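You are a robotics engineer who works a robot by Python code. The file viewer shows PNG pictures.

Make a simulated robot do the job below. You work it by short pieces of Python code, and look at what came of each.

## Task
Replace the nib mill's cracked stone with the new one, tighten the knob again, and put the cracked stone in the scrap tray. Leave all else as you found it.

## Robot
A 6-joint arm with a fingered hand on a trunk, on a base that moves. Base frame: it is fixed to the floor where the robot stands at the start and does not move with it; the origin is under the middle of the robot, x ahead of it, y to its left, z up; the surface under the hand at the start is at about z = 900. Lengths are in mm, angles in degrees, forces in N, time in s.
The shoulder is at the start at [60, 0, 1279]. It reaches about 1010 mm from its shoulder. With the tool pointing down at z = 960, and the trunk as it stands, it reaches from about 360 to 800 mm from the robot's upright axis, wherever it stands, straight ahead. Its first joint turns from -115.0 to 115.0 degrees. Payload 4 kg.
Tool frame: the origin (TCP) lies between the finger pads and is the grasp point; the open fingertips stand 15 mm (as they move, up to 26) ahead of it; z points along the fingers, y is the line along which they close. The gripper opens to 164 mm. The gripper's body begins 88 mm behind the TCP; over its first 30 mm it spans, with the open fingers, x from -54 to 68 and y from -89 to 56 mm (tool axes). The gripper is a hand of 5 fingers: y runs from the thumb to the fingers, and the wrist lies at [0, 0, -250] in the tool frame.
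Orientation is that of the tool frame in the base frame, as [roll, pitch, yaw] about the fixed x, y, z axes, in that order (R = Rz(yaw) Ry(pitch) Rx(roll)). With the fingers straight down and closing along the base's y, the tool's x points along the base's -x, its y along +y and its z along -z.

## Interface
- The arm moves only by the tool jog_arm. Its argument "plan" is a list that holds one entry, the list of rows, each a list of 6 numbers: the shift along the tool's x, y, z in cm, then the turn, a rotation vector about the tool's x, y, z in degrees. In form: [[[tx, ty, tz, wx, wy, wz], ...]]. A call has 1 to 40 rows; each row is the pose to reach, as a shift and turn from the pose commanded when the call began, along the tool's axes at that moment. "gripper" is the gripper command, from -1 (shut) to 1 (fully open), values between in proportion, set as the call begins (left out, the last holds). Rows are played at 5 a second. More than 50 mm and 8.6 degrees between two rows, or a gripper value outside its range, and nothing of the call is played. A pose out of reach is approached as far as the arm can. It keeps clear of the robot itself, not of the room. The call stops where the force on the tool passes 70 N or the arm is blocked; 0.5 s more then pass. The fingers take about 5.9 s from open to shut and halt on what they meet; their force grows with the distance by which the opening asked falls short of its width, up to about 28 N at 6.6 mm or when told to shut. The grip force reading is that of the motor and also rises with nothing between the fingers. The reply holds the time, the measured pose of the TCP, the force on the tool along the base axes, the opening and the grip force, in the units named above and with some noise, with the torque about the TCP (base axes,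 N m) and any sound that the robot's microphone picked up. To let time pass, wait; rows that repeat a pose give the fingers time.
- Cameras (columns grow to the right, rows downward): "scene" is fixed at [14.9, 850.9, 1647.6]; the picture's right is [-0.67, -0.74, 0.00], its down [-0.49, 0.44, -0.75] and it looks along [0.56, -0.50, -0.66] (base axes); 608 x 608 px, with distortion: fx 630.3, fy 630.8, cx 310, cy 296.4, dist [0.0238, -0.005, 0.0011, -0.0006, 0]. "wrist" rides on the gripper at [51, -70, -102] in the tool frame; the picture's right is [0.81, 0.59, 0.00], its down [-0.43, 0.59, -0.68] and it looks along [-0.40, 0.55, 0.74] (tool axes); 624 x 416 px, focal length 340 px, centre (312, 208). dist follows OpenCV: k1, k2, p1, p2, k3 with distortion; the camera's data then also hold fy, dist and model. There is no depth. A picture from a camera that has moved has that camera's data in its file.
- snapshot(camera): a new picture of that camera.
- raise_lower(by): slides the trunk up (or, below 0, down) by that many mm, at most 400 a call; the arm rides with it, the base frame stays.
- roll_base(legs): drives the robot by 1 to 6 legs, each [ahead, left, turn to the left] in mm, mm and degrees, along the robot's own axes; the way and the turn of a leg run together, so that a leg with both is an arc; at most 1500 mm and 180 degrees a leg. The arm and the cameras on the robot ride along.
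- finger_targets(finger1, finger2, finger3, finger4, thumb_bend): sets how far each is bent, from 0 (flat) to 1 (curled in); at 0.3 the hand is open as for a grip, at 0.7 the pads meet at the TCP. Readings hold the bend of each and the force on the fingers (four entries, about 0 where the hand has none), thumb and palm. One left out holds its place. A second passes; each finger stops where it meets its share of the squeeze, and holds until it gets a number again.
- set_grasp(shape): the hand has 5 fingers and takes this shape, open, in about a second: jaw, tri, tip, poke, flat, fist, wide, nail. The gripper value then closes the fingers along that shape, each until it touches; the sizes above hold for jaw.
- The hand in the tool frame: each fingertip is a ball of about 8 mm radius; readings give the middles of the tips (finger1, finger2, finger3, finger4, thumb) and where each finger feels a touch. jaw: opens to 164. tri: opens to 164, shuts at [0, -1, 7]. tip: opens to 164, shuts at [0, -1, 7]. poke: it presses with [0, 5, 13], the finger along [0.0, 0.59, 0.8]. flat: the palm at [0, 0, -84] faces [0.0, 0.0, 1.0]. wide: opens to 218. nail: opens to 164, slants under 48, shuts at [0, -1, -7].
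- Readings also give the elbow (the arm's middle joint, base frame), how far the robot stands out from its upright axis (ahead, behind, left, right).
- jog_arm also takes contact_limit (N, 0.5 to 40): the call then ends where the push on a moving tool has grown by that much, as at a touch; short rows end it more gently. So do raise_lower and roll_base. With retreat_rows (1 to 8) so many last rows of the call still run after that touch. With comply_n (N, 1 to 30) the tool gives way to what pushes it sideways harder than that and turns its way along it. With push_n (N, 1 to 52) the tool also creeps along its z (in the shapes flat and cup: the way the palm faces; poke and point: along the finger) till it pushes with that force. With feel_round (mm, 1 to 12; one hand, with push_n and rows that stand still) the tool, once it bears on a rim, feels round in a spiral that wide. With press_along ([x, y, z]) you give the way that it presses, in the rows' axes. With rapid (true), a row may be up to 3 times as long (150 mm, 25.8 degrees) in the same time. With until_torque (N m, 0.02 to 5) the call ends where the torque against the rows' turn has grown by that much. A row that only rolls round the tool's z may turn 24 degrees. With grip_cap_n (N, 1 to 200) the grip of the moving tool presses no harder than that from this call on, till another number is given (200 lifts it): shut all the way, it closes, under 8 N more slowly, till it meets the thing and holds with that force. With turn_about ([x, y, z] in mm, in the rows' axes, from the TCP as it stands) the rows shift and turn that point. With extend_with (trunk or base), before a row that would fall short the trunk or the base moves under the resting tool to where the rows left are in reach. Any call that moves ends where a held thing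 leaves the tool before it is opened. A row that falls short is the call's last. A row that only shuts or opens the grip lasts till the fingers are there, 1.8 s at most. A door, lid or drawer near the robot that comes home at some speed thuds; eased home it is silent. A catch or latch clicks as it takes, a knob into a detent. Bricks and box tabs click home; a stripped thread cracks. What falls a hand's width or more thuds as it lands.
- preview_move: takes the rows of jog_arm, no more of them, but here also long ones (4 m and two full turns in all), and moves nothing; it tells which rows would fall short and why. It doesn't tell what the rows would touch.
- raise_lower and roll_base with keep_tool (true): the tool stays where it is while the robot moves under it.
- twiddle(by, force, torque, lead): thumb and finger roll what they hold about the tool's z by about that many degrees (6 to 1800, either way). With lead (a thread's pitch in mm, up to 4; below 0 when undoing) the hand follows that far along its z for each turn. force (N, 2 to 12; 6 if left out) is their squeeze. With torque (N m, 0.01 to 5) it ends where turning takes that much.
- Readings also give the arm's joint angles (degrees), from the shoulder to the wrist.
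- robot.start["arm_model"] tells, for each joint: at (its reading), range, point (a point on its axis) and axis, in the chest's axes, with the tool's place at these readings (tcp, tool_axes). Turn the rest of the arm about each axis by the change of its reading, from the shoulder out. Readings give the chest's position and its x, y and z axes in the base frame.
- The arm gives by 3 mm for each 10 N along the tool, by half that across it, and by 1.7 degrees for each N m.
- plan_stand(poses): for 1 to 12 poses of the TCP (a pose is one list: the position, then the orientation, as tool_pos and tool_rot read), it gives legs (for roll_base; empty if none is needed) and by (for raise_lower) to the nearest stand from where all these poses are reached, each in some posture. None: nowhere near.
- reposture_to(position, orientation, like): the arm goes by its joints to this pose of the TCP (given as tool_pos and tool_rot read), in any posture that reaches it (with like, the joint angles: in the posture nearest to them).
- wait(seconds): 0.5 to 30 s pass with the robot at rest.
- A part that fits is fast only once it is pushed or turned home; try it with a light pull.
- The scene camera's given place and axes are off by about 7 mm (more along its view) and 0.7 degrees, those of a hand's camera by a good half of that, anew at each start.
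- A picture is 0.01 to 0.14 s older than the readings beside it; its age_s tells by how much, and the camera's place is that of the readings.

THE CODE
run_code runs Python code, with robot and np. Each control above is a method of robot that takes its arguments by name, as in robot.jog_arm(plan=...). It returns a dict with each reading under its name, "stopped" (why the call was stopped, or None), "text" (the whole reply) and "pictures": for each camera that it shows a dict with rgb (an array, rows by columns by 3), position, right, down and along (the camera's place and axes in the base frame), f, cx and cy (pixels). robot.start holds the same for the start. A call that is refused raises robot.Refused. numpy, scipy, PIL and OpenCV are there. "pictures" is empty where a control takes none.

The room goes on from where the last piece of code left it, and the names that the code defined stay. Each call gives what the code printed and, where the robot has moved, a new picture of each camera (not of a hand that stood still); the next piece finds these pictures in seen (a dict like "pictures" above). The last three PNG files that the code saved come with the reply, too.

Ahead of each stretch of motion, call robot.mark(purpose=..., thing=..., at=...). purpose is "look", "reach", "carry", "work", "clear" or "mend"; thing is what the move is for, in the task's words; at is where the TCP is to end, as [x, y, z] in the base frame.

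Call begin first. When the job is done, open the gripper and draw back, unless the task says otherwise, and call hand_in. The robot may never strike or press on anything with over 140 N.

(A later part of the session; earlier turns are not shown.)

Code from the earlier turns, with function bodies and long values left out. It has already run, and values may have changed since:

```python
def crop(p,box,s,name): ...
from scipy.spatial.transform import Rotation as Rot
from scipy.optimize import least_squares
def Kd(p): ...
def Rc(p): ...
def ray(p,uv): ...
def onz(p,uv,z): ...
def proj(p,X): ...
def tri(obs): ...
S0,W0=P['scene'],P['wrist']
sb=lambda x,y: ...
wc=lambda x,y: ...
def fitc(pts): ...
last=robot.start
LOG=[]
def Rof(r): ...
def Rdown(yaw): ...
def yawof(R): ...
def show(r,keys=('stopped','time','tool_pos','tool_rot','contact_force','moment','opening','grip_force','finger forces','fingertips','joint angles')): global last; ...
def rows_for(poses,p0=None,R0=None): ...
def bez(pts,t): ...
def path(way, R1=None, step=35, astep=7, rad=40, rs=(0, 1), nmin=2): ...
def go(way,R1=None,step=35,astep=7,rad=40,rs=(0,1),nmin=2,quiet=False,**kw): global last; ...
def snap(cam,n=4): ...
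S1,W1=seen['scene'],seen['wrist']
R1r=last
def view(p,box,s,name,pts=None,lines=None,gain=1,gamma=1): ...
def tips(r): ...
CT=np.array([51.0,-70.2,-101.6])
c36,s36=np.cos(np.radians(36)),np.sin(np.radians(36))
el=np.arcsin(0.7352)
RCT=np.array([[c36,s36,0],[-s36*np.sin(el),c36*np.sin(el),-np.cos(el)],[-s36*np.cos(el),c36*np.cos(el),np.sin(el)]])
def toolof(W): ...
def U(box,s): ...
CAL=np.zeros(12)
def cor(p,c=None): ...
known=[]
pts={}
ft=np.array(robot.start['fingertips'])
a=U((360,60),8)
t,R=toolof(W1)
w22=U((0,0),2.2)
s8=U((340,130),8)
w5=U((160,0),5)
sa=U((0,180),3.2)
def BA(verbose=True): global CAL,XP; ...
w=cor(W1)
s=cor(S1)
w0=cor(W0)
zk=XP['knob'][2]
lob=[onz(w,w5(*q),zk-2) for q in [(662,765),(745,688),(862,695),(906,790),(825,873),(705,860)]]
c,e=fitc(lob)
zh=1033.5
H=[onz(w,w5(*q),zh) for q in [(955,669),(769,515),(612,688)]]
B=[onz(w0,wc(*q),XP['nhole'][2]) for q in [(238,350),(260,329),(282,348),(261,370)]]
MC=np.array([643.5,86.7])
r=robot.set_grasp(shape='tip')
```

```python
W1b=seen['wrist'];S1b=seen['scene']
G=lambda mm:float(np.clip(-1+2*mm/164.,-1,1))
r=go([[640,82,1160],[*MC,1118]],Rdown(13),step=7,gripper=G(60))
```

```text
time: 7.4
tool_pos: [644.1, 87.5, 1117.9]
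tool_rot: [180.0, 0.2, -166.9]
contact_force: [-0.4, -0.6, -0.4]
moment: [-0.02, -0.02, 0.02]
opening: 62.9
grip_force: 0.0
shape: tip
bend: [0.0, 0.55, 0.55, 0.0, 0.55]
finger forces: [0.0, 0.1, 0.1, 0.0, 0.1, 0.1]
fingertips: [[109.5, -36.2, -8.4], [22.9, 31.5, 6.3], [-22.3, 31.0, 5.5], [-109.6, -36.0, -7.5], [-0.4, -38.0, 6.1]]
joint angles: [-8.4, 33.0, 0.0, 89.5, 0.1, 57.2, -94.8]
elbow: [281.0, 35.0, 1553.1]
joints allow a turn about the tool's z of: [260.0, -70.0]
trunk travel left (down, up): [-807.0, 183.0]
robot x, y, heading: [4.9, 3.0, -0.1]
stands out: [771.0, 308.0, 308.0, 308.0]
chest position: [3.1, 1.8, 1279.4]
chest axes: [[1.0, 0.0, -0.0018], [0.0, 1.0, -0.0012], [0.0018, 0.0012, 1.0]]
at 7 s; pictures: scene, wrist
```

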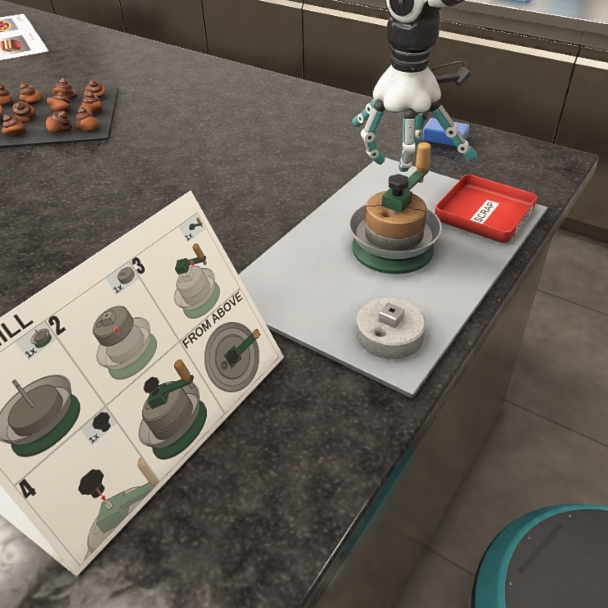

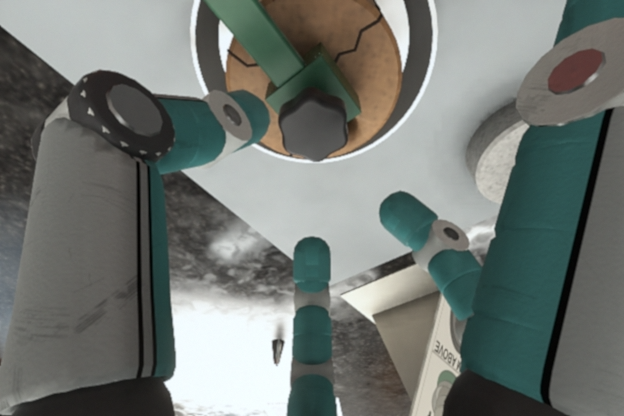

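```python
W2,S2,R2r=seen['wrist'],seen['scene'],last
t,R=toolof(W2);print(t,yawof(R),R.as_matrix()[:,2])
T2=t+R.apply(np.array(last['fingertips']))
view(W2,(190,0,450,290),4.5,'a.png',np.r_[proj(cor(W2),T2),proj(cor(W2),list(XP.values()))])
view(S2,(340,90,490,240),7,'b.png',proj(cor(S2),T2))
```

```text
[ 644.397   85.914 1117.652] 13.019778289628281 [ 0.003 -0.001 -1.   ]
at 7 s; pictures: a.png, b.png
```

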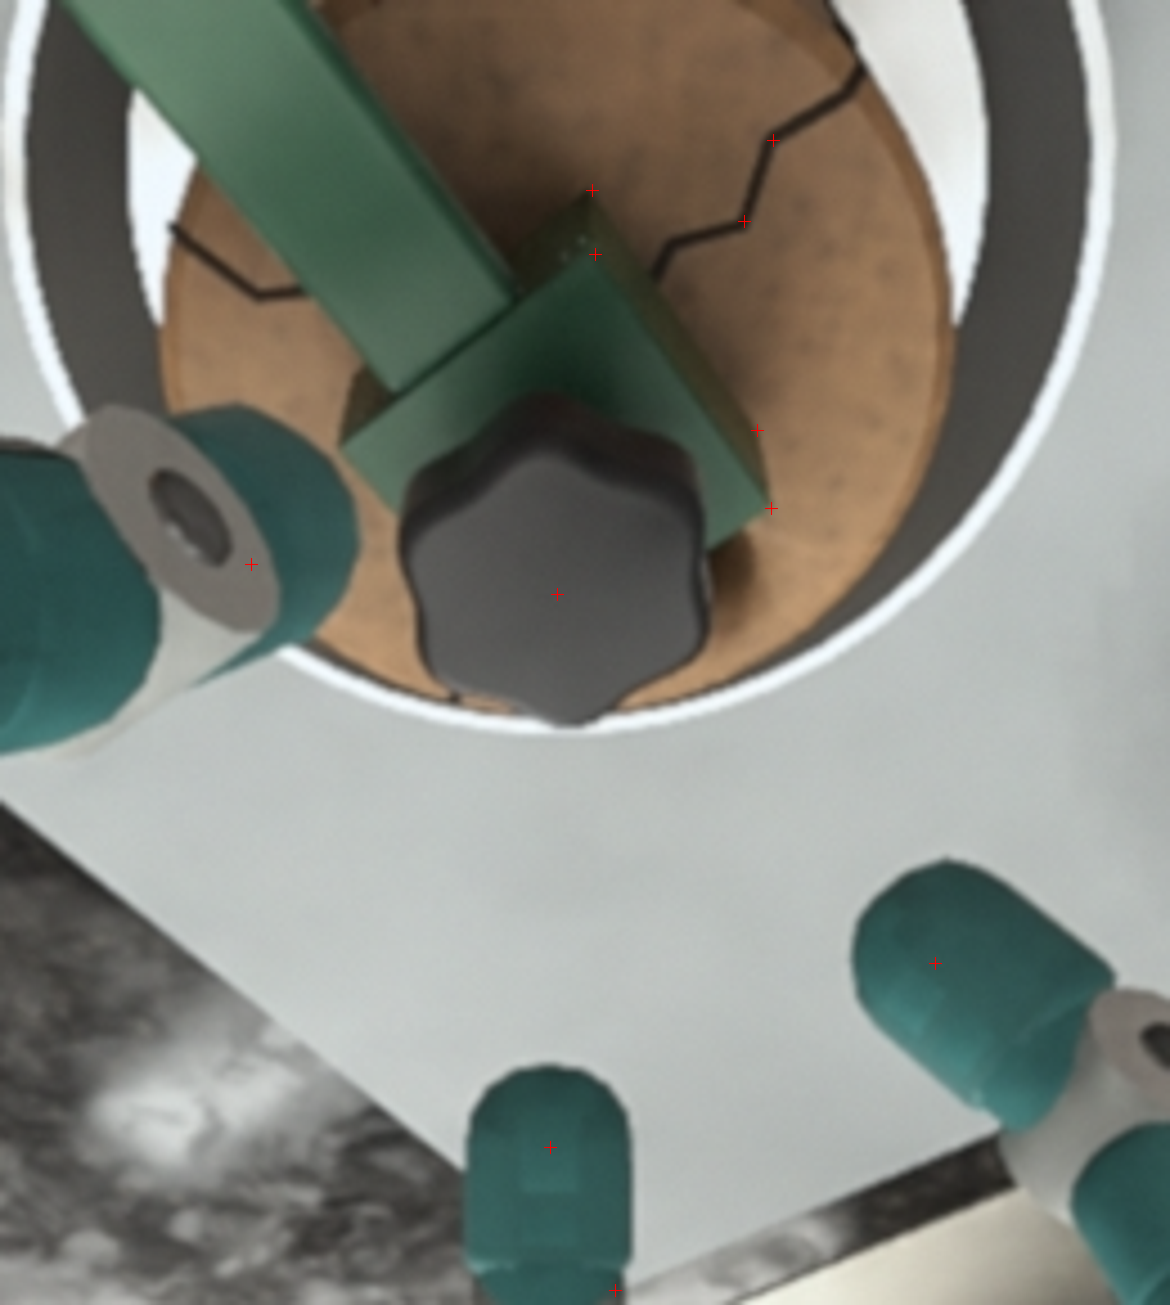

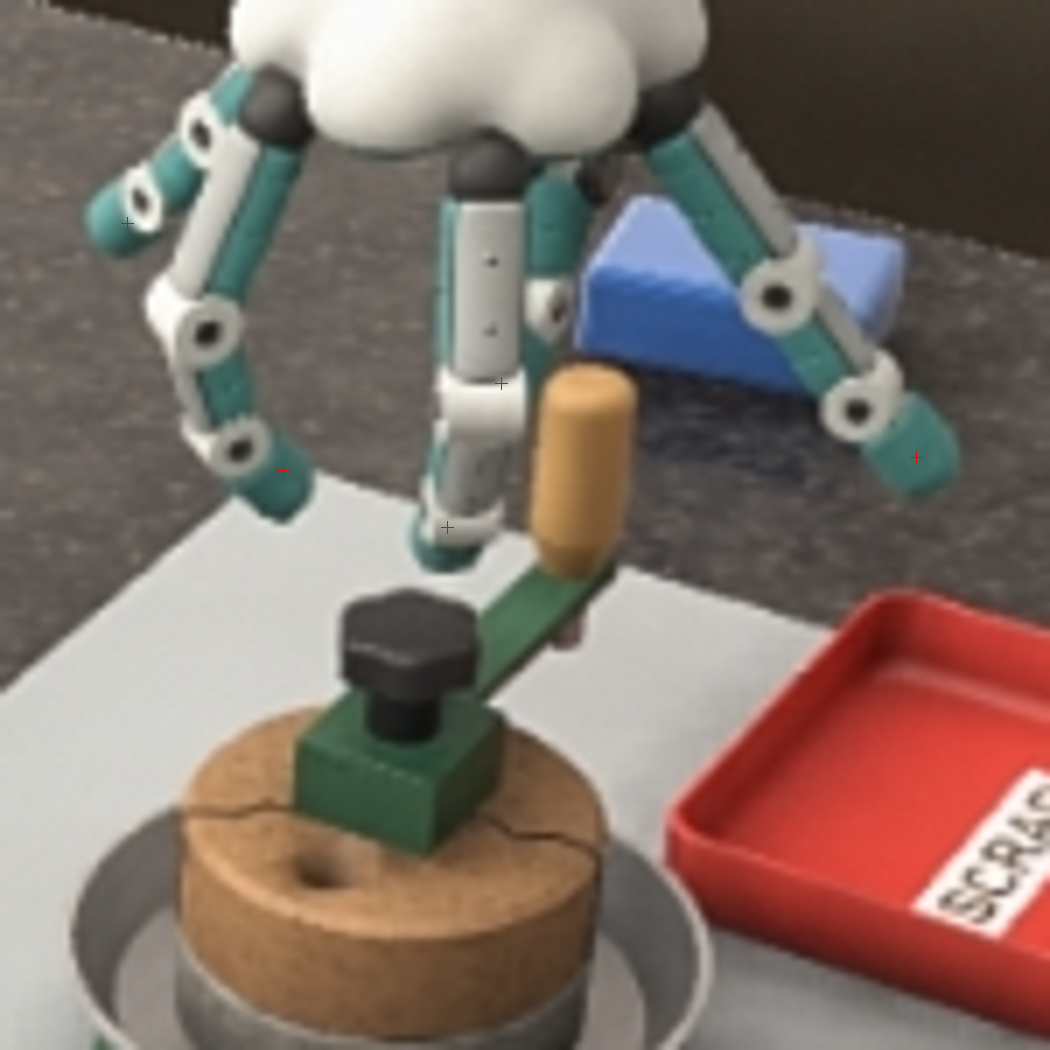

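```python
a=U((190,0),4.5)
for n,q in {'hub-+':(772,511),'hub--':(595,257),'cr1':(772,141),'cr2':(745,224),'knob':(558,592)}.items(): pts[n].append((W2,a(*q)))
pts['hub+-']=[(W1,w5(612,688)),(W2,a(339,446))]
pts['cr3']=[(W1,w5(535,581)),(W2,a(259,297))]
known.append((W2,T2[2],a(549,1148),1.5))
BA()
w=cor(W2)
lob=[onz(w,a(*q),XP['knob'][2]-1.5) for q in [(403,535),(545,440),(697,500),(708,640),(570,726),(430,680)]]
print(fitc(lob),(XP['hub-+']+XP['hub+-'])/2)
def pose():
    return toolof(robot.snapshot(camera='wrist')['pictures']['wrist'])
def go(way,R1=None,step=35,astep=7,rad=40,rs=(0,1),nmin=2,quiet=False,hold=0,**kw):
    global last
    t,R=pose(); last=dict(last); last['tool_pos']=t; last['tool_rot']=R.as_euler('xyz',degrees=True)
    rows=rows_for(path(way,R1,step,astep,rad,rs,nmin)); rows+=[rows[-1]]*hold
    r=robot.jog_arm(plan=[[list(map(float,x)) for x in rows]],**kw); last=r; LOG.append(r)
    if not quiet: show(r)
    return r
def show(r):
    global last; last=r
    print('\n'.join(l for l in r['text'].split('\n') if not l.startswith(('elbow','trunk','robot x','stands','chest'))))
    t,R=pose(); print('cam-based',t.round(1),round(yawof(R),1),R.as_matrix()[:,2])
```

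```text
cal [ 3.018  0.836 10.188 -0.216  0.561 -0.226  0.514 -2.53  -0.226 -0.199
  0.037 -0.059] 
sd [3.264 2.854 4.654 0.193 0.207 0.154 0.712 0.845 1.379 0.202 0.171 0.207]
nhole [484.8 264.6 967.1] [0.8 0.9 1.5] [array([0.2, 0.1]), array([-0.1,  0.2])]
matA [377.5 328.  909.9] [1.  1.2 1.7] [array([0.5, 0.1]), array([-0.2,  0.4])]
matB [767.6 433.  903.2] [2.7 3.1 3. ] [array([0. , 0.1]), array([-0. , -0.2])]
cardF [569.3 419.5 904.3] [1.3 1.4 1.9] [array([ 0.2, -0.3]), array([-0.1, -0.2])]
cardR [757.4 469.9 900.2] [2.8 3.5 3.1] [array([-0. , -0.1]), array([0. , 0.1])]
hub-+ [ 619.6  101.1 1034. ] [0.6 0.8 1.1] [array([-0.1, -0.1]), array([0.2, 0.1]), array([-0. , -0.2])]
hub-- [ 629.    63.2 1032.7] [0.7 0.8 1.2] [array([0.2, 0.1]), array([0. , 0.4]), array([-0. , -0.1])]
hubb-+ [ 619.2  100.2 1012.6] [0.8 1.  1.3] [array([-0.3, -0.1]), array([ 0.1, -0.2])]
hubb-- [ 628.6   62.3 1011.8] [0.9 1.  1.4] [array([-0.1, -0.1]), array([ 0. , -0.1])]
cr1 [ 606.    66.4 1009.5] [0.7 0.9 1.3] [array([-0.5, -0.2]), array([ 0. , -0.3]), array([0.1, 0. ])]
cr2 [ 612.2   74.2 1009.7] [0.7 0.9 1.3] [array([-0.4, -0.1]), array([ 0.3, -0. ]), array([-0.1, -0.2])]
knob [ 643.6   86.5 1062.2] [0.6 0.8 1.2] [array([0.4, 0.3]), array([-0.1,  0. ]), array([-0.1,  0.2])]
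hub+- [ 669.3   74.2 1026.9] [2.5 2.7 7. ] [array([-0.2, -0.1]), array([0.1, 0.1])]
cr3 [ 675.6   58.8 1006.3] [2.5 2.1 6.9] [array([-0.3, -0.1]), array([0.2, 0.1])]
[(-1.3, -0.0), (0.2, 0.2), (0.1, -0.1), (0.6, 0.8), (-0.3, 0.4), (-0.7, -0.2), (0.3, -0.4), (0.8, -0.5), (0.6, 0.0), (-0.2, 0.2), (-0.1, 0.0), (0.1, -0.1)]
(array([643.98 ,  87.343,  18.857]), np.float64(0.43458439638765967)) [ 644.475   87.654 1030.441]
at 7 s; pictures: none, as the robot has not moved
```

```python
MC=np.array([643.7,86.9])
r=go([[*MC,1061]],Rdown(13),step=16,gripper=G(50))
if not r['stopped'] and np.linalg.norm(r['contact_force'])<3:
    robot.mark(purpose='work',thing='knob',at=[*MC,1061])
    r=robot.twiddle(by=-40,force=10,torque=1.0,lead=-1.25);show(r)
```

```text
time: 8.9
tool_pos: [644.2, 88.6, 1062.0]
tool_rot: [179.9, 0.1, -166.9]
contact_force: [0.0, 0.4, -0.4]
moment: [-0.01, 0.01, -0.01]
opening: 49.9
grip_force: 0.1
shape: tip
bend: [0.0, 0.59, 0.59, 0.0, 0.58]
finger forces: [0.1, 0.0, 0.0, 0.0, 0.1, 0.1]
fingertips: [[109.9, -36.1, -8.8], [18.4, 25.7, 5.3], [-19.2, 26.0, 6.5], [-109.9, -36.3, -8.3], [0.9, -31.3, 6.5]]
joint angles: [-8.4, 37.6, 0.0, 90.9, 0.2, 51.3, -94.8]
joints allow a turn about the tool's z of: [260.0, -70.0]
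cam-based [ 644.    85.7 1061. ] 13.0 [ 0.002  0.002 -1.   ]
time: 14.6
tool_pos: [643.8, 88.8, 1061.6]
tool_rot: [179.7, 0.1, -127.2]
contact_force: [0.2, -0.1, -0.4]
mean force: [-0.49, -0.29, 0.22]
moment: [-0.01, -0.04, -0.01]
opening: 42.2
grip_force: 0.1
shape: tip
bend: [0.04, 0.6, 0.6, 0.02, 0.6]
finger forces: [0.0, 0.0, 0.1, 0.0, 0.1, 0.0]
fingertips: [[109.4, -35.5, -7.3], [17.3, 24.1, 7.2], [-17.5, 23.4, 7.5], [-110.0, -35.7, -8.1], [0.0, -29.1, 7.2]]
joint angles: [-8.4, 37.7, 0.0, 90.7, 0.3, 51.5, -134.6]
fingers rolled: -40.0
strokes: 1
cam-based [ 644.4   87.7 1061.4] 52.8 [-0.002  0.001 -1.   ]
at 15 s; pictures: scene, wrist
```

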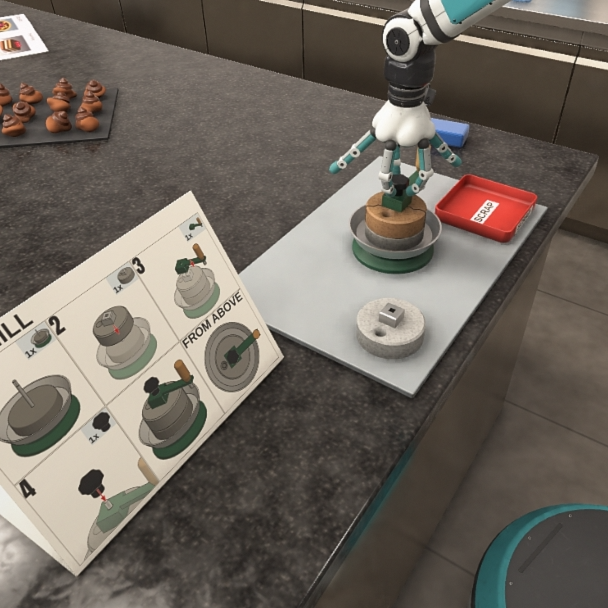

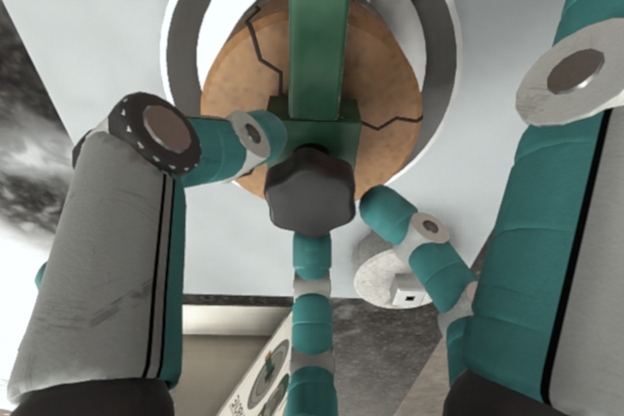

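```python
W3=seen['wrist']
def fingers(b,quiet=False):
    global last
    b=[b]*5 if np.isscalar(b) else b
    r=robot.finger_targets(finger1=b[0],finger2=b[1],finger3=b[2],finger4=b[3],thumb_bend=b[4]); last=r
    if not quiet: show(r)
    return r
def roll(deg,dz=0,st=22,hold=0,quiet=False,**kw):
    # deg about tool z (+ = clockwise from above), dz mm along tool z
    global last
    n=int(np.ceil(abs(deg)/st)); rows=[[0,0,dz/10*i/n,0,0,deg*i/n] for i in range(1,n+1)]; rows+=[rows[-1]]*hold
    r=robot.jog_arm(plan=[rows],**kw); last=r
    if not quiet: show(r)
    return r
r=fingers(0.575)
view(W3,(230,80,420,270),5,'a.png',proj(cor(W3),list(XP.values())))
```

```text
time: 15.9
tool_pos: [643.8, 88.8, 1061.6]
tool_rot: [179.7, 0.1, -127.2]
contact_force: [0.6, 0.3, -0.6]
mean force: [0.03, 0.16, -0.05]
moment: [-0.02, 0.01, -0.02]
opening: 55.9
grip_force: 0.1
shape: fingers
bend: [0.36, 0.57, 0.57, 0.39, 0.57]
finger forces: [0.0, 0.0, 0.0, 0.0, 0.1, 0.0]
fingertips: [[68.5, -23.2, 13.7], [21.5, 27.9, 6.8], [-19.1, 27.7, 7.0], [-65.8, -21.1, 12.3], [0.5, -34.6, 7.2]]
joint angles: [-8.4, 37.8, 0.0, 90.7, 0.3, 51.5, -134.6]
cam-based [ 644.4   87.7 1061.4] 52.8 [-0.003  0.001 -1.   ]
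at 16 s; pictures: scene, wrist, a.png
```

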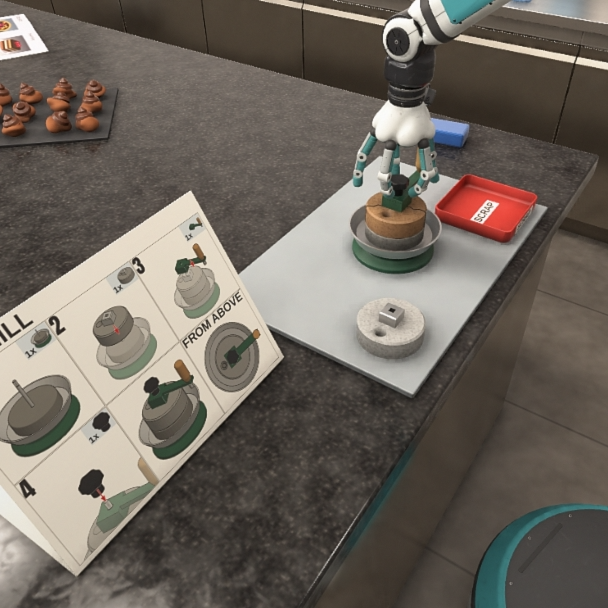

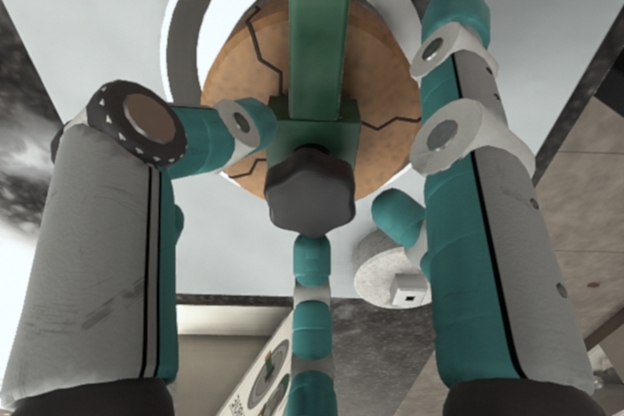

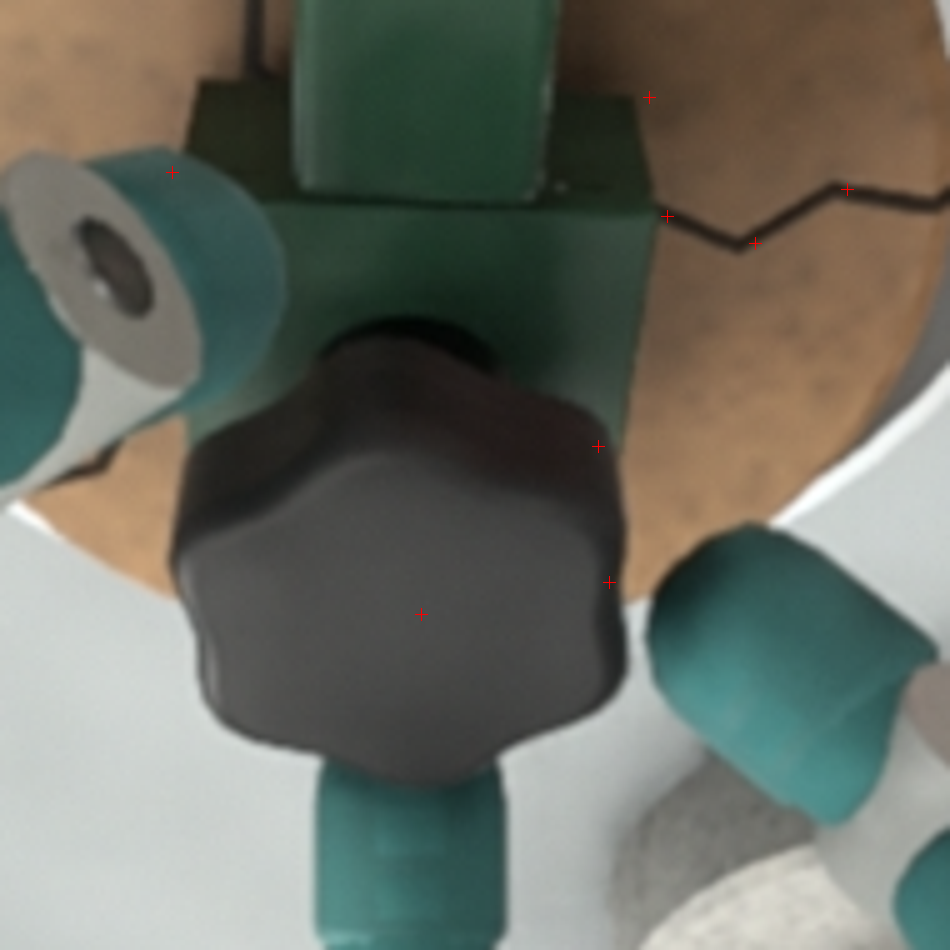

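```python
a=U((230,80),5)
for n,q in {'hub--':(655,213),'hubb--':(634,97),'cr1':(835,187),'cr2':(739,247)}.items(): pts[n].append((W3,a(*q)))
r=robot.wait(seconds=0.5);show(r)
if min(r['bend'])>0.54:
    r=roll(288)
```

```text
time: 16.4
tool_pos: [643.8, 88.8, 1061.6]
tool_rot: [179.7, 0.1, -127.2]
contact_force: [0.3, 0.2, -0.6]
mean force: [-0.09, -0.2, 0.09]
moment: [0.02, -0.03, 0.02]
opening: 55.8
grip_force: 0.0
shape: fingers
bend: [0.36, 0.57, 0.57, 0.48, 0.57]
finger forces: [0.0, 0.1, 0.0, 0.1, 0.0, 0.1]
fingertips: [[68.5, -23.2, 13.7], [21.5, 27.9, 6.8], [-19.1, 27.7, 7.0], [-47.8, -14.8, 13.0], [0.5, -34.6, 7.2]]
joint angles: [-8.4, 37.7, 0.0, 90.7, 0.3, 51.5, -134.6]
cam-based [ 644.4   87.7 1061.4] 52.8 [-0.002  0.001 -1.   ]
at 16 s; pictures: scene, wrist
```

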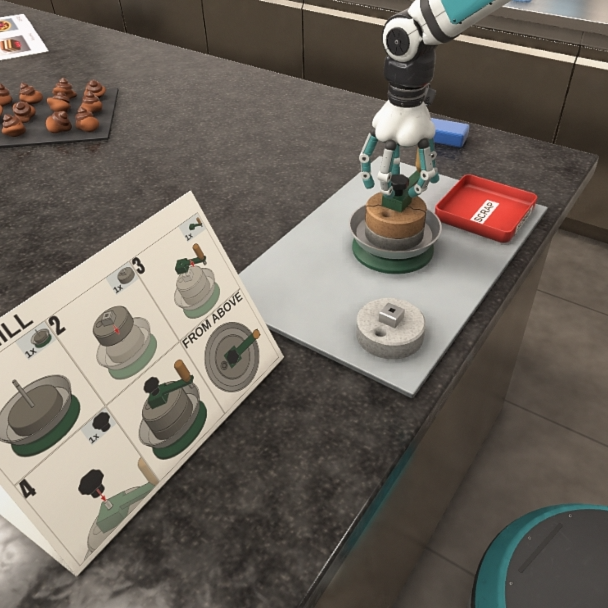

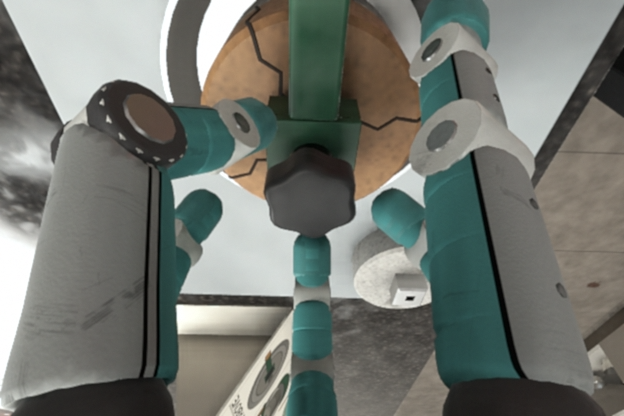

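```python
r=robot.finger_targets(finger1=0.575,finger4=0.575);show(r)
```

```text
time: 17.7
tool_pos: [643.8, 88.8, 1061.6]
tool_rot: [179.7, 0.1, -127.2]
contact_force: [0.3, 0.6, 0.8]
mean force: [-0.21, -0.16, -0.06]
moment: [-0.01, 0.03, 0.02]
opening: 46.0
grip_force: 0.1
shape: fingers
bend: [0.43, 0.57, 0.57, 0.56, 0.57]
finger forces: [0.0, 0.1, 0.1, 0.1, 0.1, 0.0]
fingertips: [[57.7, -18.5, 14.8], [21.5, 27.9, 6.8], [-19.1, 27.7, 7.0], [-33.9, -11.2, 6.6], [0.5, -34.6, 7.2]]
joint angles: [-8.4, 37.8, 0.0, 90.7, 0.3, 51.5, -134.6]
cam-based [ 644.4   87.7 1061.4] 52.8 [-0.003  0.001 -1.   ]
at 18 s; pictures: scene, wrist
```

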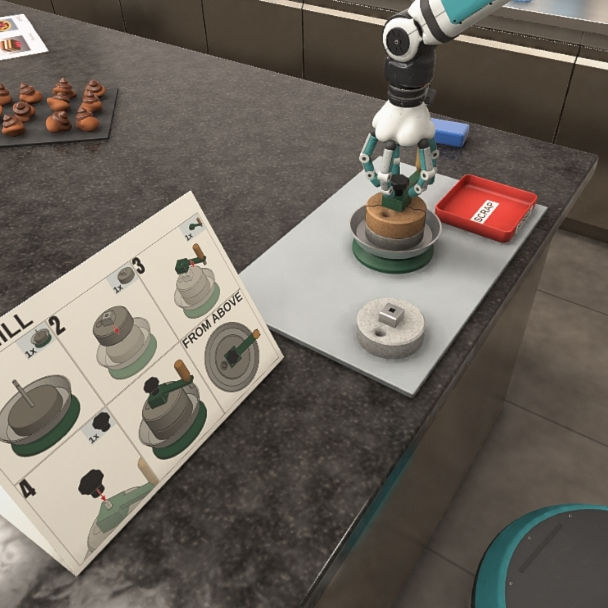

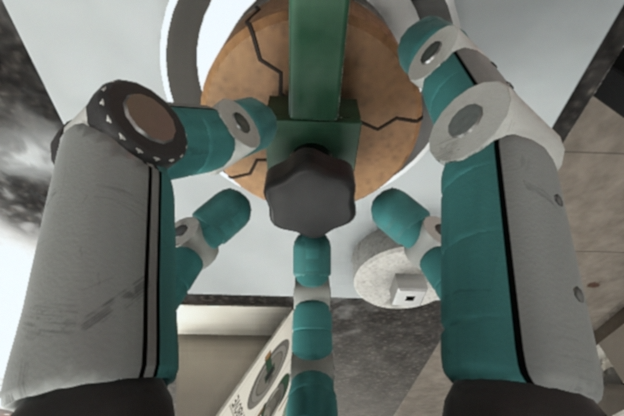

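```python
r=roll(288,until_torque=0.4)
```

```text
time: 21.0
tool_pos: [642.2, 88.7, 1062.2]
tool_rot: [179.9, 0.4, -55.3]
contact_force: [0.3, -0.3, -0.3]
moment: [0.0, 0.02, 0.02]
opening: 26.1
grip_force: 0.0
shape: fingers
bend: [0.57, 0.57, 0.57, 0.57, 0.57]
finger forces: [0.1, 0.0, 0.0, 0.1, 0.1, 0.0]
fingertips: [[34.1, -11.0, 6.7], [21.5, 27.9, 6.8], [-19.1, 27.7, 7.0], [-33.9, -11.2, 6.6], [0.5, -34.6, 7.2]]
joint angles: [-8.4, 37.7, 0.0, 90.8, 0.5, 51.6, 153.3]
joints allow a turn about the tool's z of: [20.0, -320.0]
cam-based [ 642.7   88.5 1062.1] 124.7 [-0.004  0.005 -1.   ]
at 21 s; pictures: scene, wrist
```

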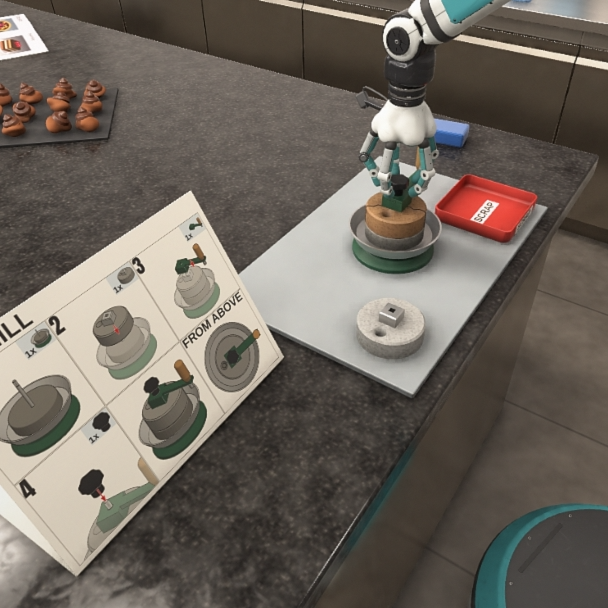

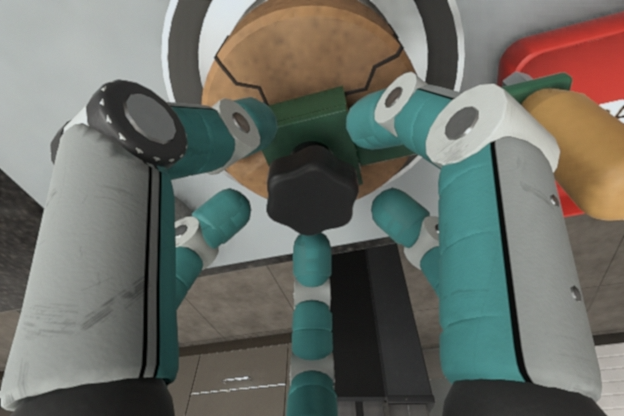

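```python
W4=seen['wrist']
view(W4,(190,20,440,270),5,'a.png',proj(cor(W4),list(XP.values())))
r=fingers(0.66)
r=roll(-312,dz=-1.5,st=20,hold=2,until_torque=0.8,grip_cap_n=14)
```

```text
time: 22.3
tool_pos: [645.7, 89.7, 1062.2]
tool_rot: [-179.7, 0.3, -55.0]
contact_force: [6.4, 5.8, 0.7]
mean force: [3.89, 2.5, 0.43]
moment: [0.0, 0.09, 0.01]
opening: 10.2
grip_force: 23.1
shape: fingers
bend: [0.62, 0.6, 0.6, 0.62, 0.66]
finger forces: [6.2, 7.5, 7.5, 6.0, 19.1, 0.1]
fingertips: [[20.7, -6.6, 9.6], [15.1, 21.2, 10.7], [-15.6, 22.0, 10.2], [-21.0, -6.0, 9.0], [0.3, -18.8, 8.5]]
touch: [[15.7, -3.5, 10.1], [10.8, 16.9, 10.2], [-10.8, 17.4, 10.4], [-17.5, -2.8, 9.9], [-0.2, -13.5, 8.6]]
joint angles: [-8.4, 37.7, 0.0, 90.5, 0.5, 51.5, 153.0]
cam-based [ 647.    89.5 1063.2] 125.0 [ 0.001  0.006 -1.   ]
time: 26.2
tool_pos: [646.2, 87.9, 1064.7]
tool_rot: [179.9, 0.1, -103.1]
contact_force: [5.7, -0.8, 0.9]
mean force: [7.15, -1.31, -1.11]
moment: [-0.03, 0.03, -0.06]
opening: 10.7
grip_force: 16.2
shape: fingers
bend: [0.62, 0.6, 0.6, 0.62, 0.65]
finger forces: [5.4, 5.5, 5.3, 5.4, 10.9, 0.1]
fingertips: [[22.2, -6.5, 10.3], [15.1, 21.2, 10.7], [-14.2, 20.9, 11.1], [-22.1, -7.2, 9.1], [-0.5, -20.1, 7.4]]
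touch: [[16.2, -3.8, 9.6], [10.8, 17.8, 10.0], [-11.5, 16.8, 10.3], [-16.9, -3.4, 10.2], [1.0, -14.7, 8.9]]
joint angles: [-8.4, 37.6, 0.0, 90.5, 0.2, 51.7, -158.7]
joints allow a turn about the tool's z of: [330.0, -10.0]
cam-based [ 646.    87.5 1064. ] 76.9 [-0.001  0.002 -1.   ]
at 26 s; pictures: scene, wrist, a.png
```

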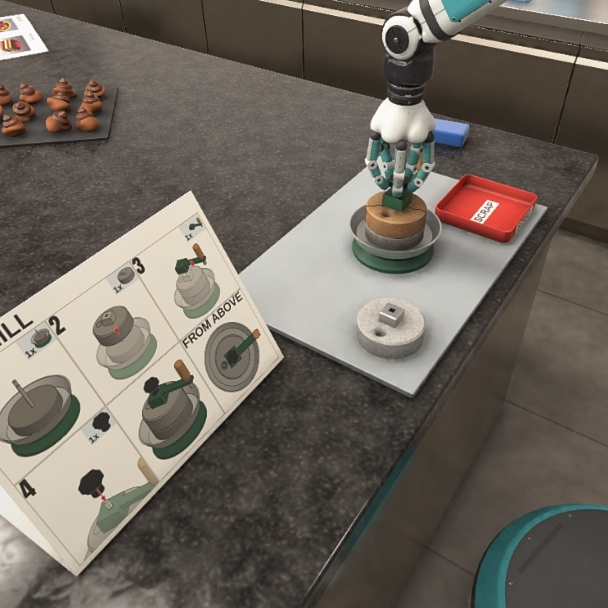

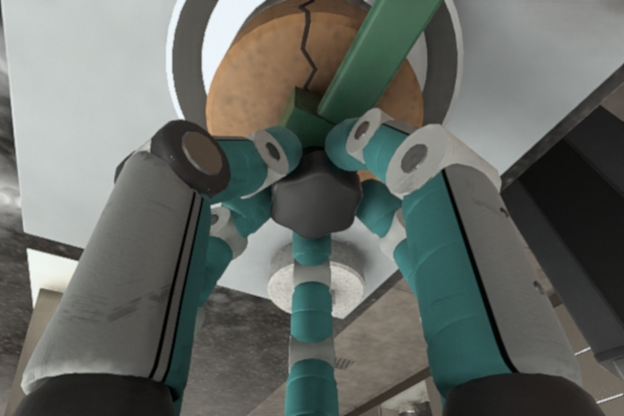

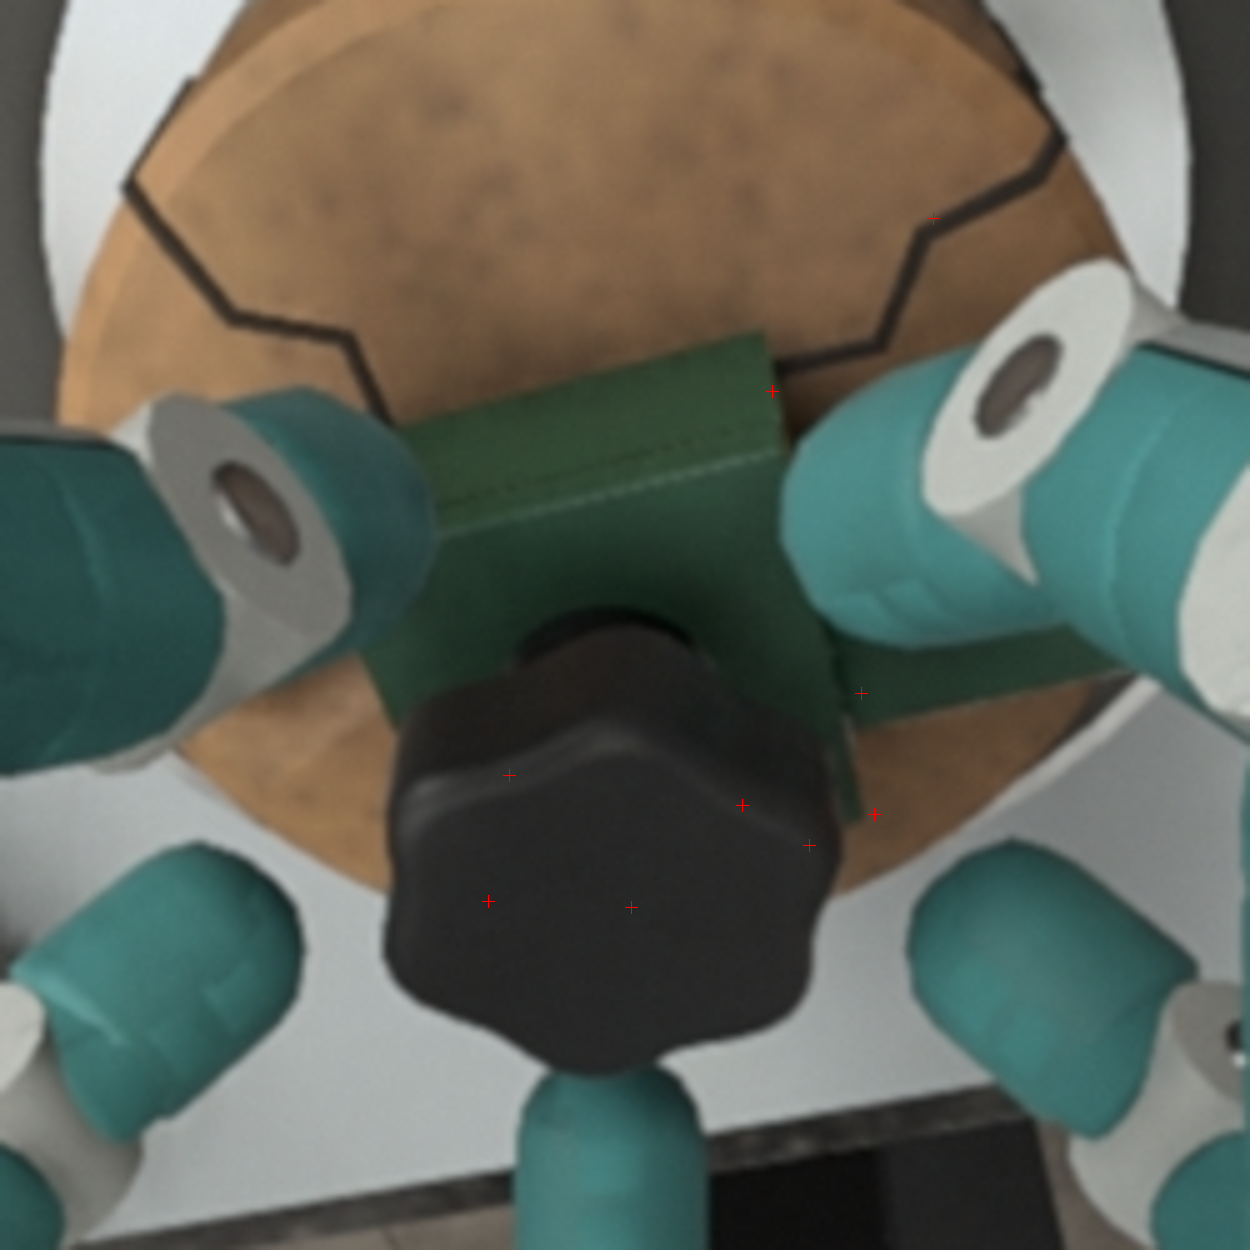

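```python
a=U((190,20),5)
for n,q in {'hub--':(862,820),'hub+-':(785,451),'cr3':(923,234),'knob':(612,908)}.items(): pts[n].append((W4,a(*q)))
BA()
def rel(d,n=1,hold=0,quiet=False,**kw):
    # straight shift d (base axes) from the commanded pose
    global last
    t,R=pose(); v=R.inv().apply(np.array(d,float))/10
    rows=[[*map(float,v*i/n),0,0,0] for i in range(1,n+1)]; rows+=[rows[-1]]*hold
    r=robot.jog_arm(plan=[rows],**kw); last=r
    if not quiet: show(r)
    return r
r=rel([0,0,2],1,hold=2)
```

```text
cal [ 4.235 -0.367  7.887 -0.139  0.67  -0.306  1.594 -2.157  0.703 -0.19
  0.136 -0.073] 
sd [3.222 2.601 4.137 0.172 0.19  0.142 0.607 0.629 1.135 0.154 0.171 0.19 ]
nhole [484.7 265.4 967.2] [0.7 0.7 1.3] [array([0.2, 0.1]), array([-0.1,  0.2])]
matA [377.6 328.9 909.7] [0.9 1.  1.5] [array([0.2, 0.1]), array([-0.1,  0.2])]
matB [768.3 434.  902.7] [2.7 3.  2.9] [array([0. , 0.1]), array([-0. , -0.2])]
cardF [569.7 420.4 904.1] [1.2 1.3 1.8] [array([ 0.1, -0.2]), array([-0.1, -0.1])]
cardR [758.2 471.  899.6] [2.8 3.4 3. ] [array([-0. , -0.1]), array([0. , 0.1])]
hub-+ [ 619.4  101.9 1034.2] [0.5 0.6 1. ] [array([-0.1, -0.1]), array([ 0.4, -0. ]), array([-0.2, -0.1])]
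hub-- [ 628.8   63.9 1033.2] [0.4 0.4 0.9] [array([ 0.3, -0.1]), array([-0.1,  0.2]), array([-0.6, -0.4]), array([0.8, 1.3]), array([-0.1, -1.2])]
hubb-+ [ 619.1  101.  1012.7] [0.7 0.8 1.2] [array([-0.3, -0.2]), array([ 0.1, -0.2])]
hubb-- [ 628.9   63.3 1011.5] [0.4 0.6 1. ] [array([-0.3,  0.1]), array([-0.3, -0. ]), array([0.2, 0.1])]
cr1 [ 606.    67.4 1009. ] [0.5 0.6 1. ] [array([-0.6,  0.1]), array([ 0. , -0.5]), array([-0.5, -0.1]), array([0.3, 0.4])]
cr2 [ 612.2   75.5 1009.4] [0.5 0.6 1. ] [array([-0.6,  0.1]), array([0.4, 0.1]), array([-0.6,  0.3]), array([ 0.9, -0.2])]
knob [ 643.2   87.2 1062.4] [0.3 0.3 0.7] [array([0.6, 0.2]), array([ 0. , -0.1]), array([-0.3,  0.2]), array([-0.1,  0.1])]
hub+- [ 666.6   72.7 1033.5] [0.3 0.4 1. ] [array([-0.1,  0.4]), array([ 0.4, -0.1]), array([ 0.1, -0.1])]
cr3 [ 674.4   59.2 1008.7] [0.4 0.5 1.3] [array([-0.1,  0. ]), array([0.2, 0.1]), array([ 0.1, -0.1])]
[(-1.4, -0.2), (0.2, 0.1), (0.2, -0.1), (0.7, 0.8), (-0.2, 0.3), (-0.7, -0.3), (0.3, -0.4), (0.9, -0.4), (0.7, -0.0), (-0.2, 0.0), (-1.4, -0.2), (-1.6, -0.6)]
time: 27.0
tool_pos: [646.2, 87.9, 1065.0]
tool_rot: [179.9, 0.1, -103.1]
contact_force: [6.3, 0.1, -3.7]
mean force: [6.09, -0.31, -3.01]
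moment: [0.01, 0.0, 0.0]
opening: 10.7
grip_force: 16.0
shape: fingers
bend: [0.62, 0.6, 0.6, 0.62, 0.65]
finger forces: [5.3, 5.2, 5.6, 5.3, 10.6, 0.0]
fingertips: [[22.2, -6.5, 10.3], [15.1, 21.2, 10.7], [-14.2, 20.9, 11.1], [-22.1, -7.2, 9.1], [-0.5, -20.1, 7.4]]
touch: [[16.1, -4.1, 9.7], [11.5, 17.6, 10.5], [-10.6, 17.5, 10.4], [-17.2, -4.5, 9.0], [0.4, -15.2, 9.3]]
joint angles: [-8.3, 37.6, 0.0, 90.5, 0.3, 51.9, -158.7]
joints allow a turn about the tool's z of: [330.0, -10.0]
cam-based [ 645.9   87.5 1064.4] 76.8 [-0.002  0.003 -1.   ]
at 27 s; pictures: scene, wrist
```

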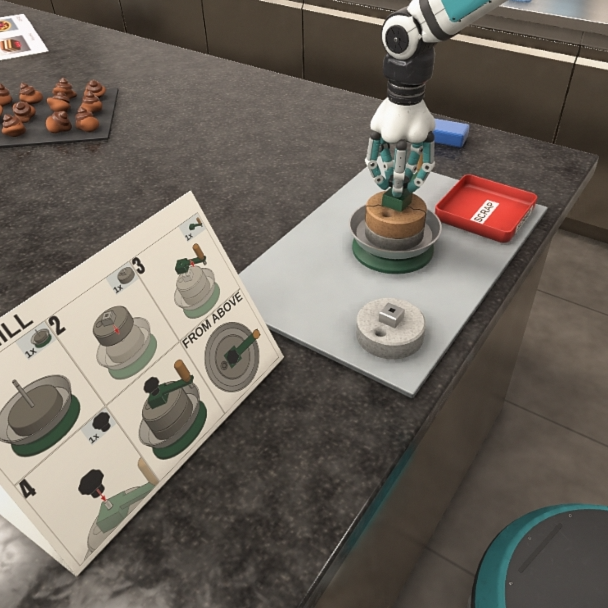

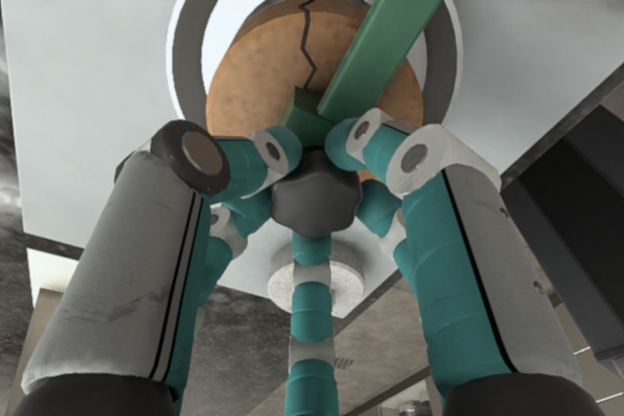

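```python
MC=np.array([643.2,87.3])
def goroll(p,deg,st=22,hold=0,quiet=False,**kw):
    # turn about tool z while shifting to p
    global last
    t,R=pose(); v=R.inv().apply(np.array(p,float)-t)/10
    n=int(np.ceil(abs(deg)/st)); rows=[[*map(float,v*i/n),0,0,deg*i/n] for i in range(1,n+1)]; rows+=[rows[-1]]*hold
    r=robot.jog_arm(plan=[rows],**kw); last=r
    if not quiet: show(r)
    return r
r=fingers(0.58)
W5=robot.snapshot(camera='wrist')['pictures']['wrist']
r=goroll([*MC,1064],318)
W6=robot.snapshot(camera='wrist')['pictures']['wrist']
r=fingers([.65,.65,.65,.65,.635])
r=roll(-318,dz=-3,st=20,hold=2,until_torque=0.8)
```

```text
time: 28.3
tool_pos: [642.9, 88.9, 1065.4]
tool_rot: [179.6, 0.2, -103.1]
contact_force: [0.5, -0.1, -0.7]
mean force: [1.57, 0.06, -0.75]
moment: [0.0, -0.02, 0.02]
opening: 25.9
grip_force: 0.1
shape: fingers
bend: [0.57, 0.56, 0.56, 0.57, 0.57]
finger forces: [0.1, 0.1, 0.0, 0.0, 0.1, 0.0]
fingertips: [[32.8, -11.1, 7.5], [21.0, 29.3, 8.8], [-20.9, 28.3, 8.9], [-32.6, -9.5, 7.4], [-0.7, -35.3, 7.9]]
joint angles: [-8.4, 37.5, 0.0, 90.6, 0.3, 52.0, -158.8]
cam-based [ 644.5   87.1 1065. ] 76.9 [-0.003  0.003 -1.   ]
time: 31.8
tool_pos: [642.4, 88.7, 1064.4]
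tool_rot: [179.9, 0.3, -61.3]
contact_force: [-0.4, 0.0, 0.0]
moment: [0.02, 0.0, 0.03]
opening: 25.6
grip_force: 0.0
shape: fingers
bend: [0.57, 0.57, 0.57, 0.57, 0.57]
finger forces: [0.0, 0.1, 0.0, 0.0, 0.0, 0.0]
fingertips: [[33.0, -10.9, 6.9], [20.9, 28.0, 6.9], [-20.3, 27.9, 8.0], [-33.8, -11.5, 7.5], [-0.7, -35.3, 7.9]]
joint angles: [-8.4, 37.4, 0.0, 90.9, 0.4, 51.8, 159.4]
joints allow a turn about the tool's z of: [10.0, -330.0]
cam-based [ 642.8   89.2 1064.4] 118.9 [-0.003  0.005 -1.   ]
time: 33.0
tool_pos: [643.4, 89.9, 1064.9]
tool_rot: [180.0, 0.2, -60.8]
contact_force: [4.5, 1.9, -0.2]
mean force: [1.49, 0.64, -0.3]
moment: [0.01, 0.03, 0.01]
opening: 12.8
grip_force: 8.1
shape: fingers
bend: [0.61, 0.61, 0.62, 0.62, 0.63]
finger forces: [3.1, 2.0, 2.5, 2.7, 6.1, 0.0]
fingertips: [[22.9, -7.2, 9.2], [14.1, 19.9, 8.8], [-13.6, 18.7, 9.0], [-22.1, -7.2, 8.2], [-0.4, -23.7, 6.6]]
touch: [[17.8, -5.6, 8.9], [11.1, 15.4, 9.1], [-9.8, 13.9, 8.1], [-16.1, -5.0, 9.4], [0.3, -16.7, 6.4]]
joint angles: [-8.4, 37.4, 0.0, 90.9, 0.4, 51.7, 159.1]
cam-based [ 644.3   88.6 1063.8] 119.0 [-0.001  0.003 -1.   ]
time: 36.7
tool_pos: [643.7, 88.1, 1065.9]
tool_rot: [-179.9, 0.2, -102.9]
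contact_force: [6.6, 0.3, -3.1]
mean force: [5.6, -0.97, -3.27]
moment: [0.01, -0.03, -0.02]
opening: 12.6
grip_force: 12.1
shape: fingers
bend: [0.62, 0.62, 0.62, 0.62, 0.63]
finger forces: [3.1, 3.3, 4.3, 4.5, 9.2, 0.0]
fingertips: [[23.0, -7.2, 8.2], [14.1, 20.1, 7.6], [-13.7, 19.4, 8.2], [-21.9, -7.7, 8.7], [-0.4, -23.7, 6.6]]
touch: [[16.7, -5.9, 8.8], [9.4, 15.0, 9.0], [-10.6, 14.1, 8.8], [-16.0, -5.6, 9.2], [0.8, -17.0, 7.8]]
joint angles: [-8.5, 37.0, 0.0, 91.2, 0.2, 51.5, -158.7]
joints allow a turn about the tool's z of: [330.0, -10.0]
cam-based [ 643.5   87.6 1064.9] 77.1 [ 0.004  0.001 -1.   ]
at 37 s; pictures: scene, wrist
```

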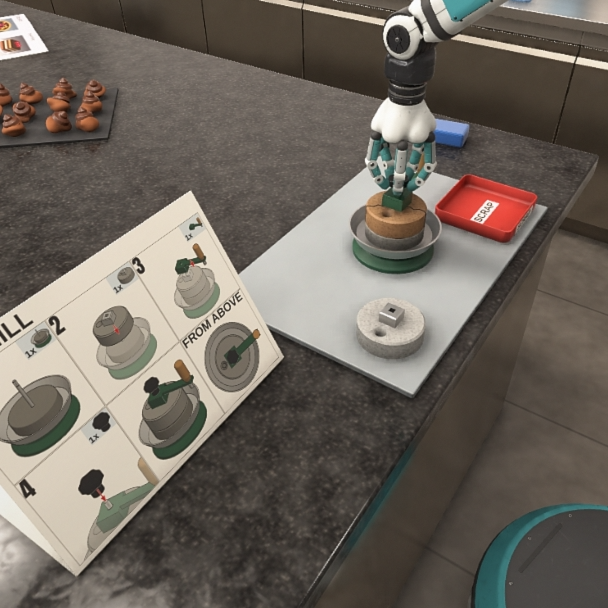

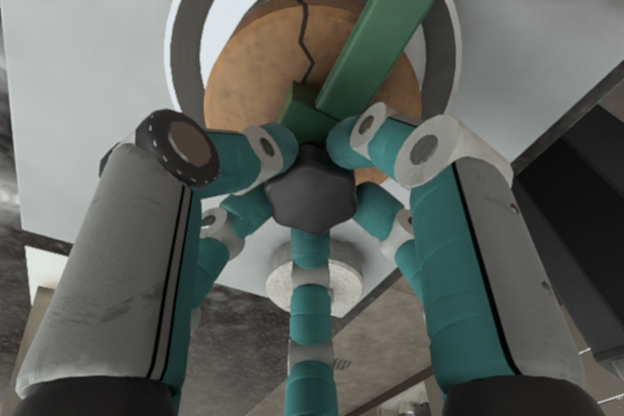

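```python
turned=670
def brief(tag,r):
    t,R=pose(); print(tag,r['stopped'],t.round(1),round(yawof(R),1),'F',r.get('mean force',r['contact_force']),'M',r['moment'],'ff',r['finger forces'],[l for l in r['text'].split('\n') if 'sound' in l or 'heard' in l]); return t
def undo_stroke():
    global turned
    z=pose()[0][2]
    r=fingers(0.585,True)
    r=goroll([MC[0]+1,MC[1]-.3,z+.3],318,quiet=True);brief('back',r)
    r=fingers([.65,.65,.65,.65,.635],True);t0=brief('grip',r)
    r=roll(-318,dz=-3.2,st=20,hold=2,until_torque=0.8,quiet=True);t1=brief('turn',r)
    turned+=318;print('rise',t1[2]-t0[2],turned)
    return r,t1[2]-t0[2]
r,dz=undo_stroke()
```

```text
back None [ 643.6   88.3 1064.9] 118.8 F [0.6, 0.5, 0.1] M [-0.03, 0.0, 0.04] ff [0.0, 0.0, 0.1, 0.1, 0.0, 0.0] []
grip None [ 644.5   88.2 1067.3] 119.1 F [0.18, 0.07, 0.21] M [-0.01, 0.03, -0.04] ff [3.4, 3.4, 3.4, 3.4, 3.2, 0.0] []
turn None [ 643.7   87.8 1067.3] 77.1 F [0.16, -1.79, -2.74] M [0.03, 0.07, -0.05] ff [4.4, 4.2, 3.4, 3.5, 3.5, 0.0] []
rise -0.07334869931924004 988
at 46 s; pictures: scene, wrist
```

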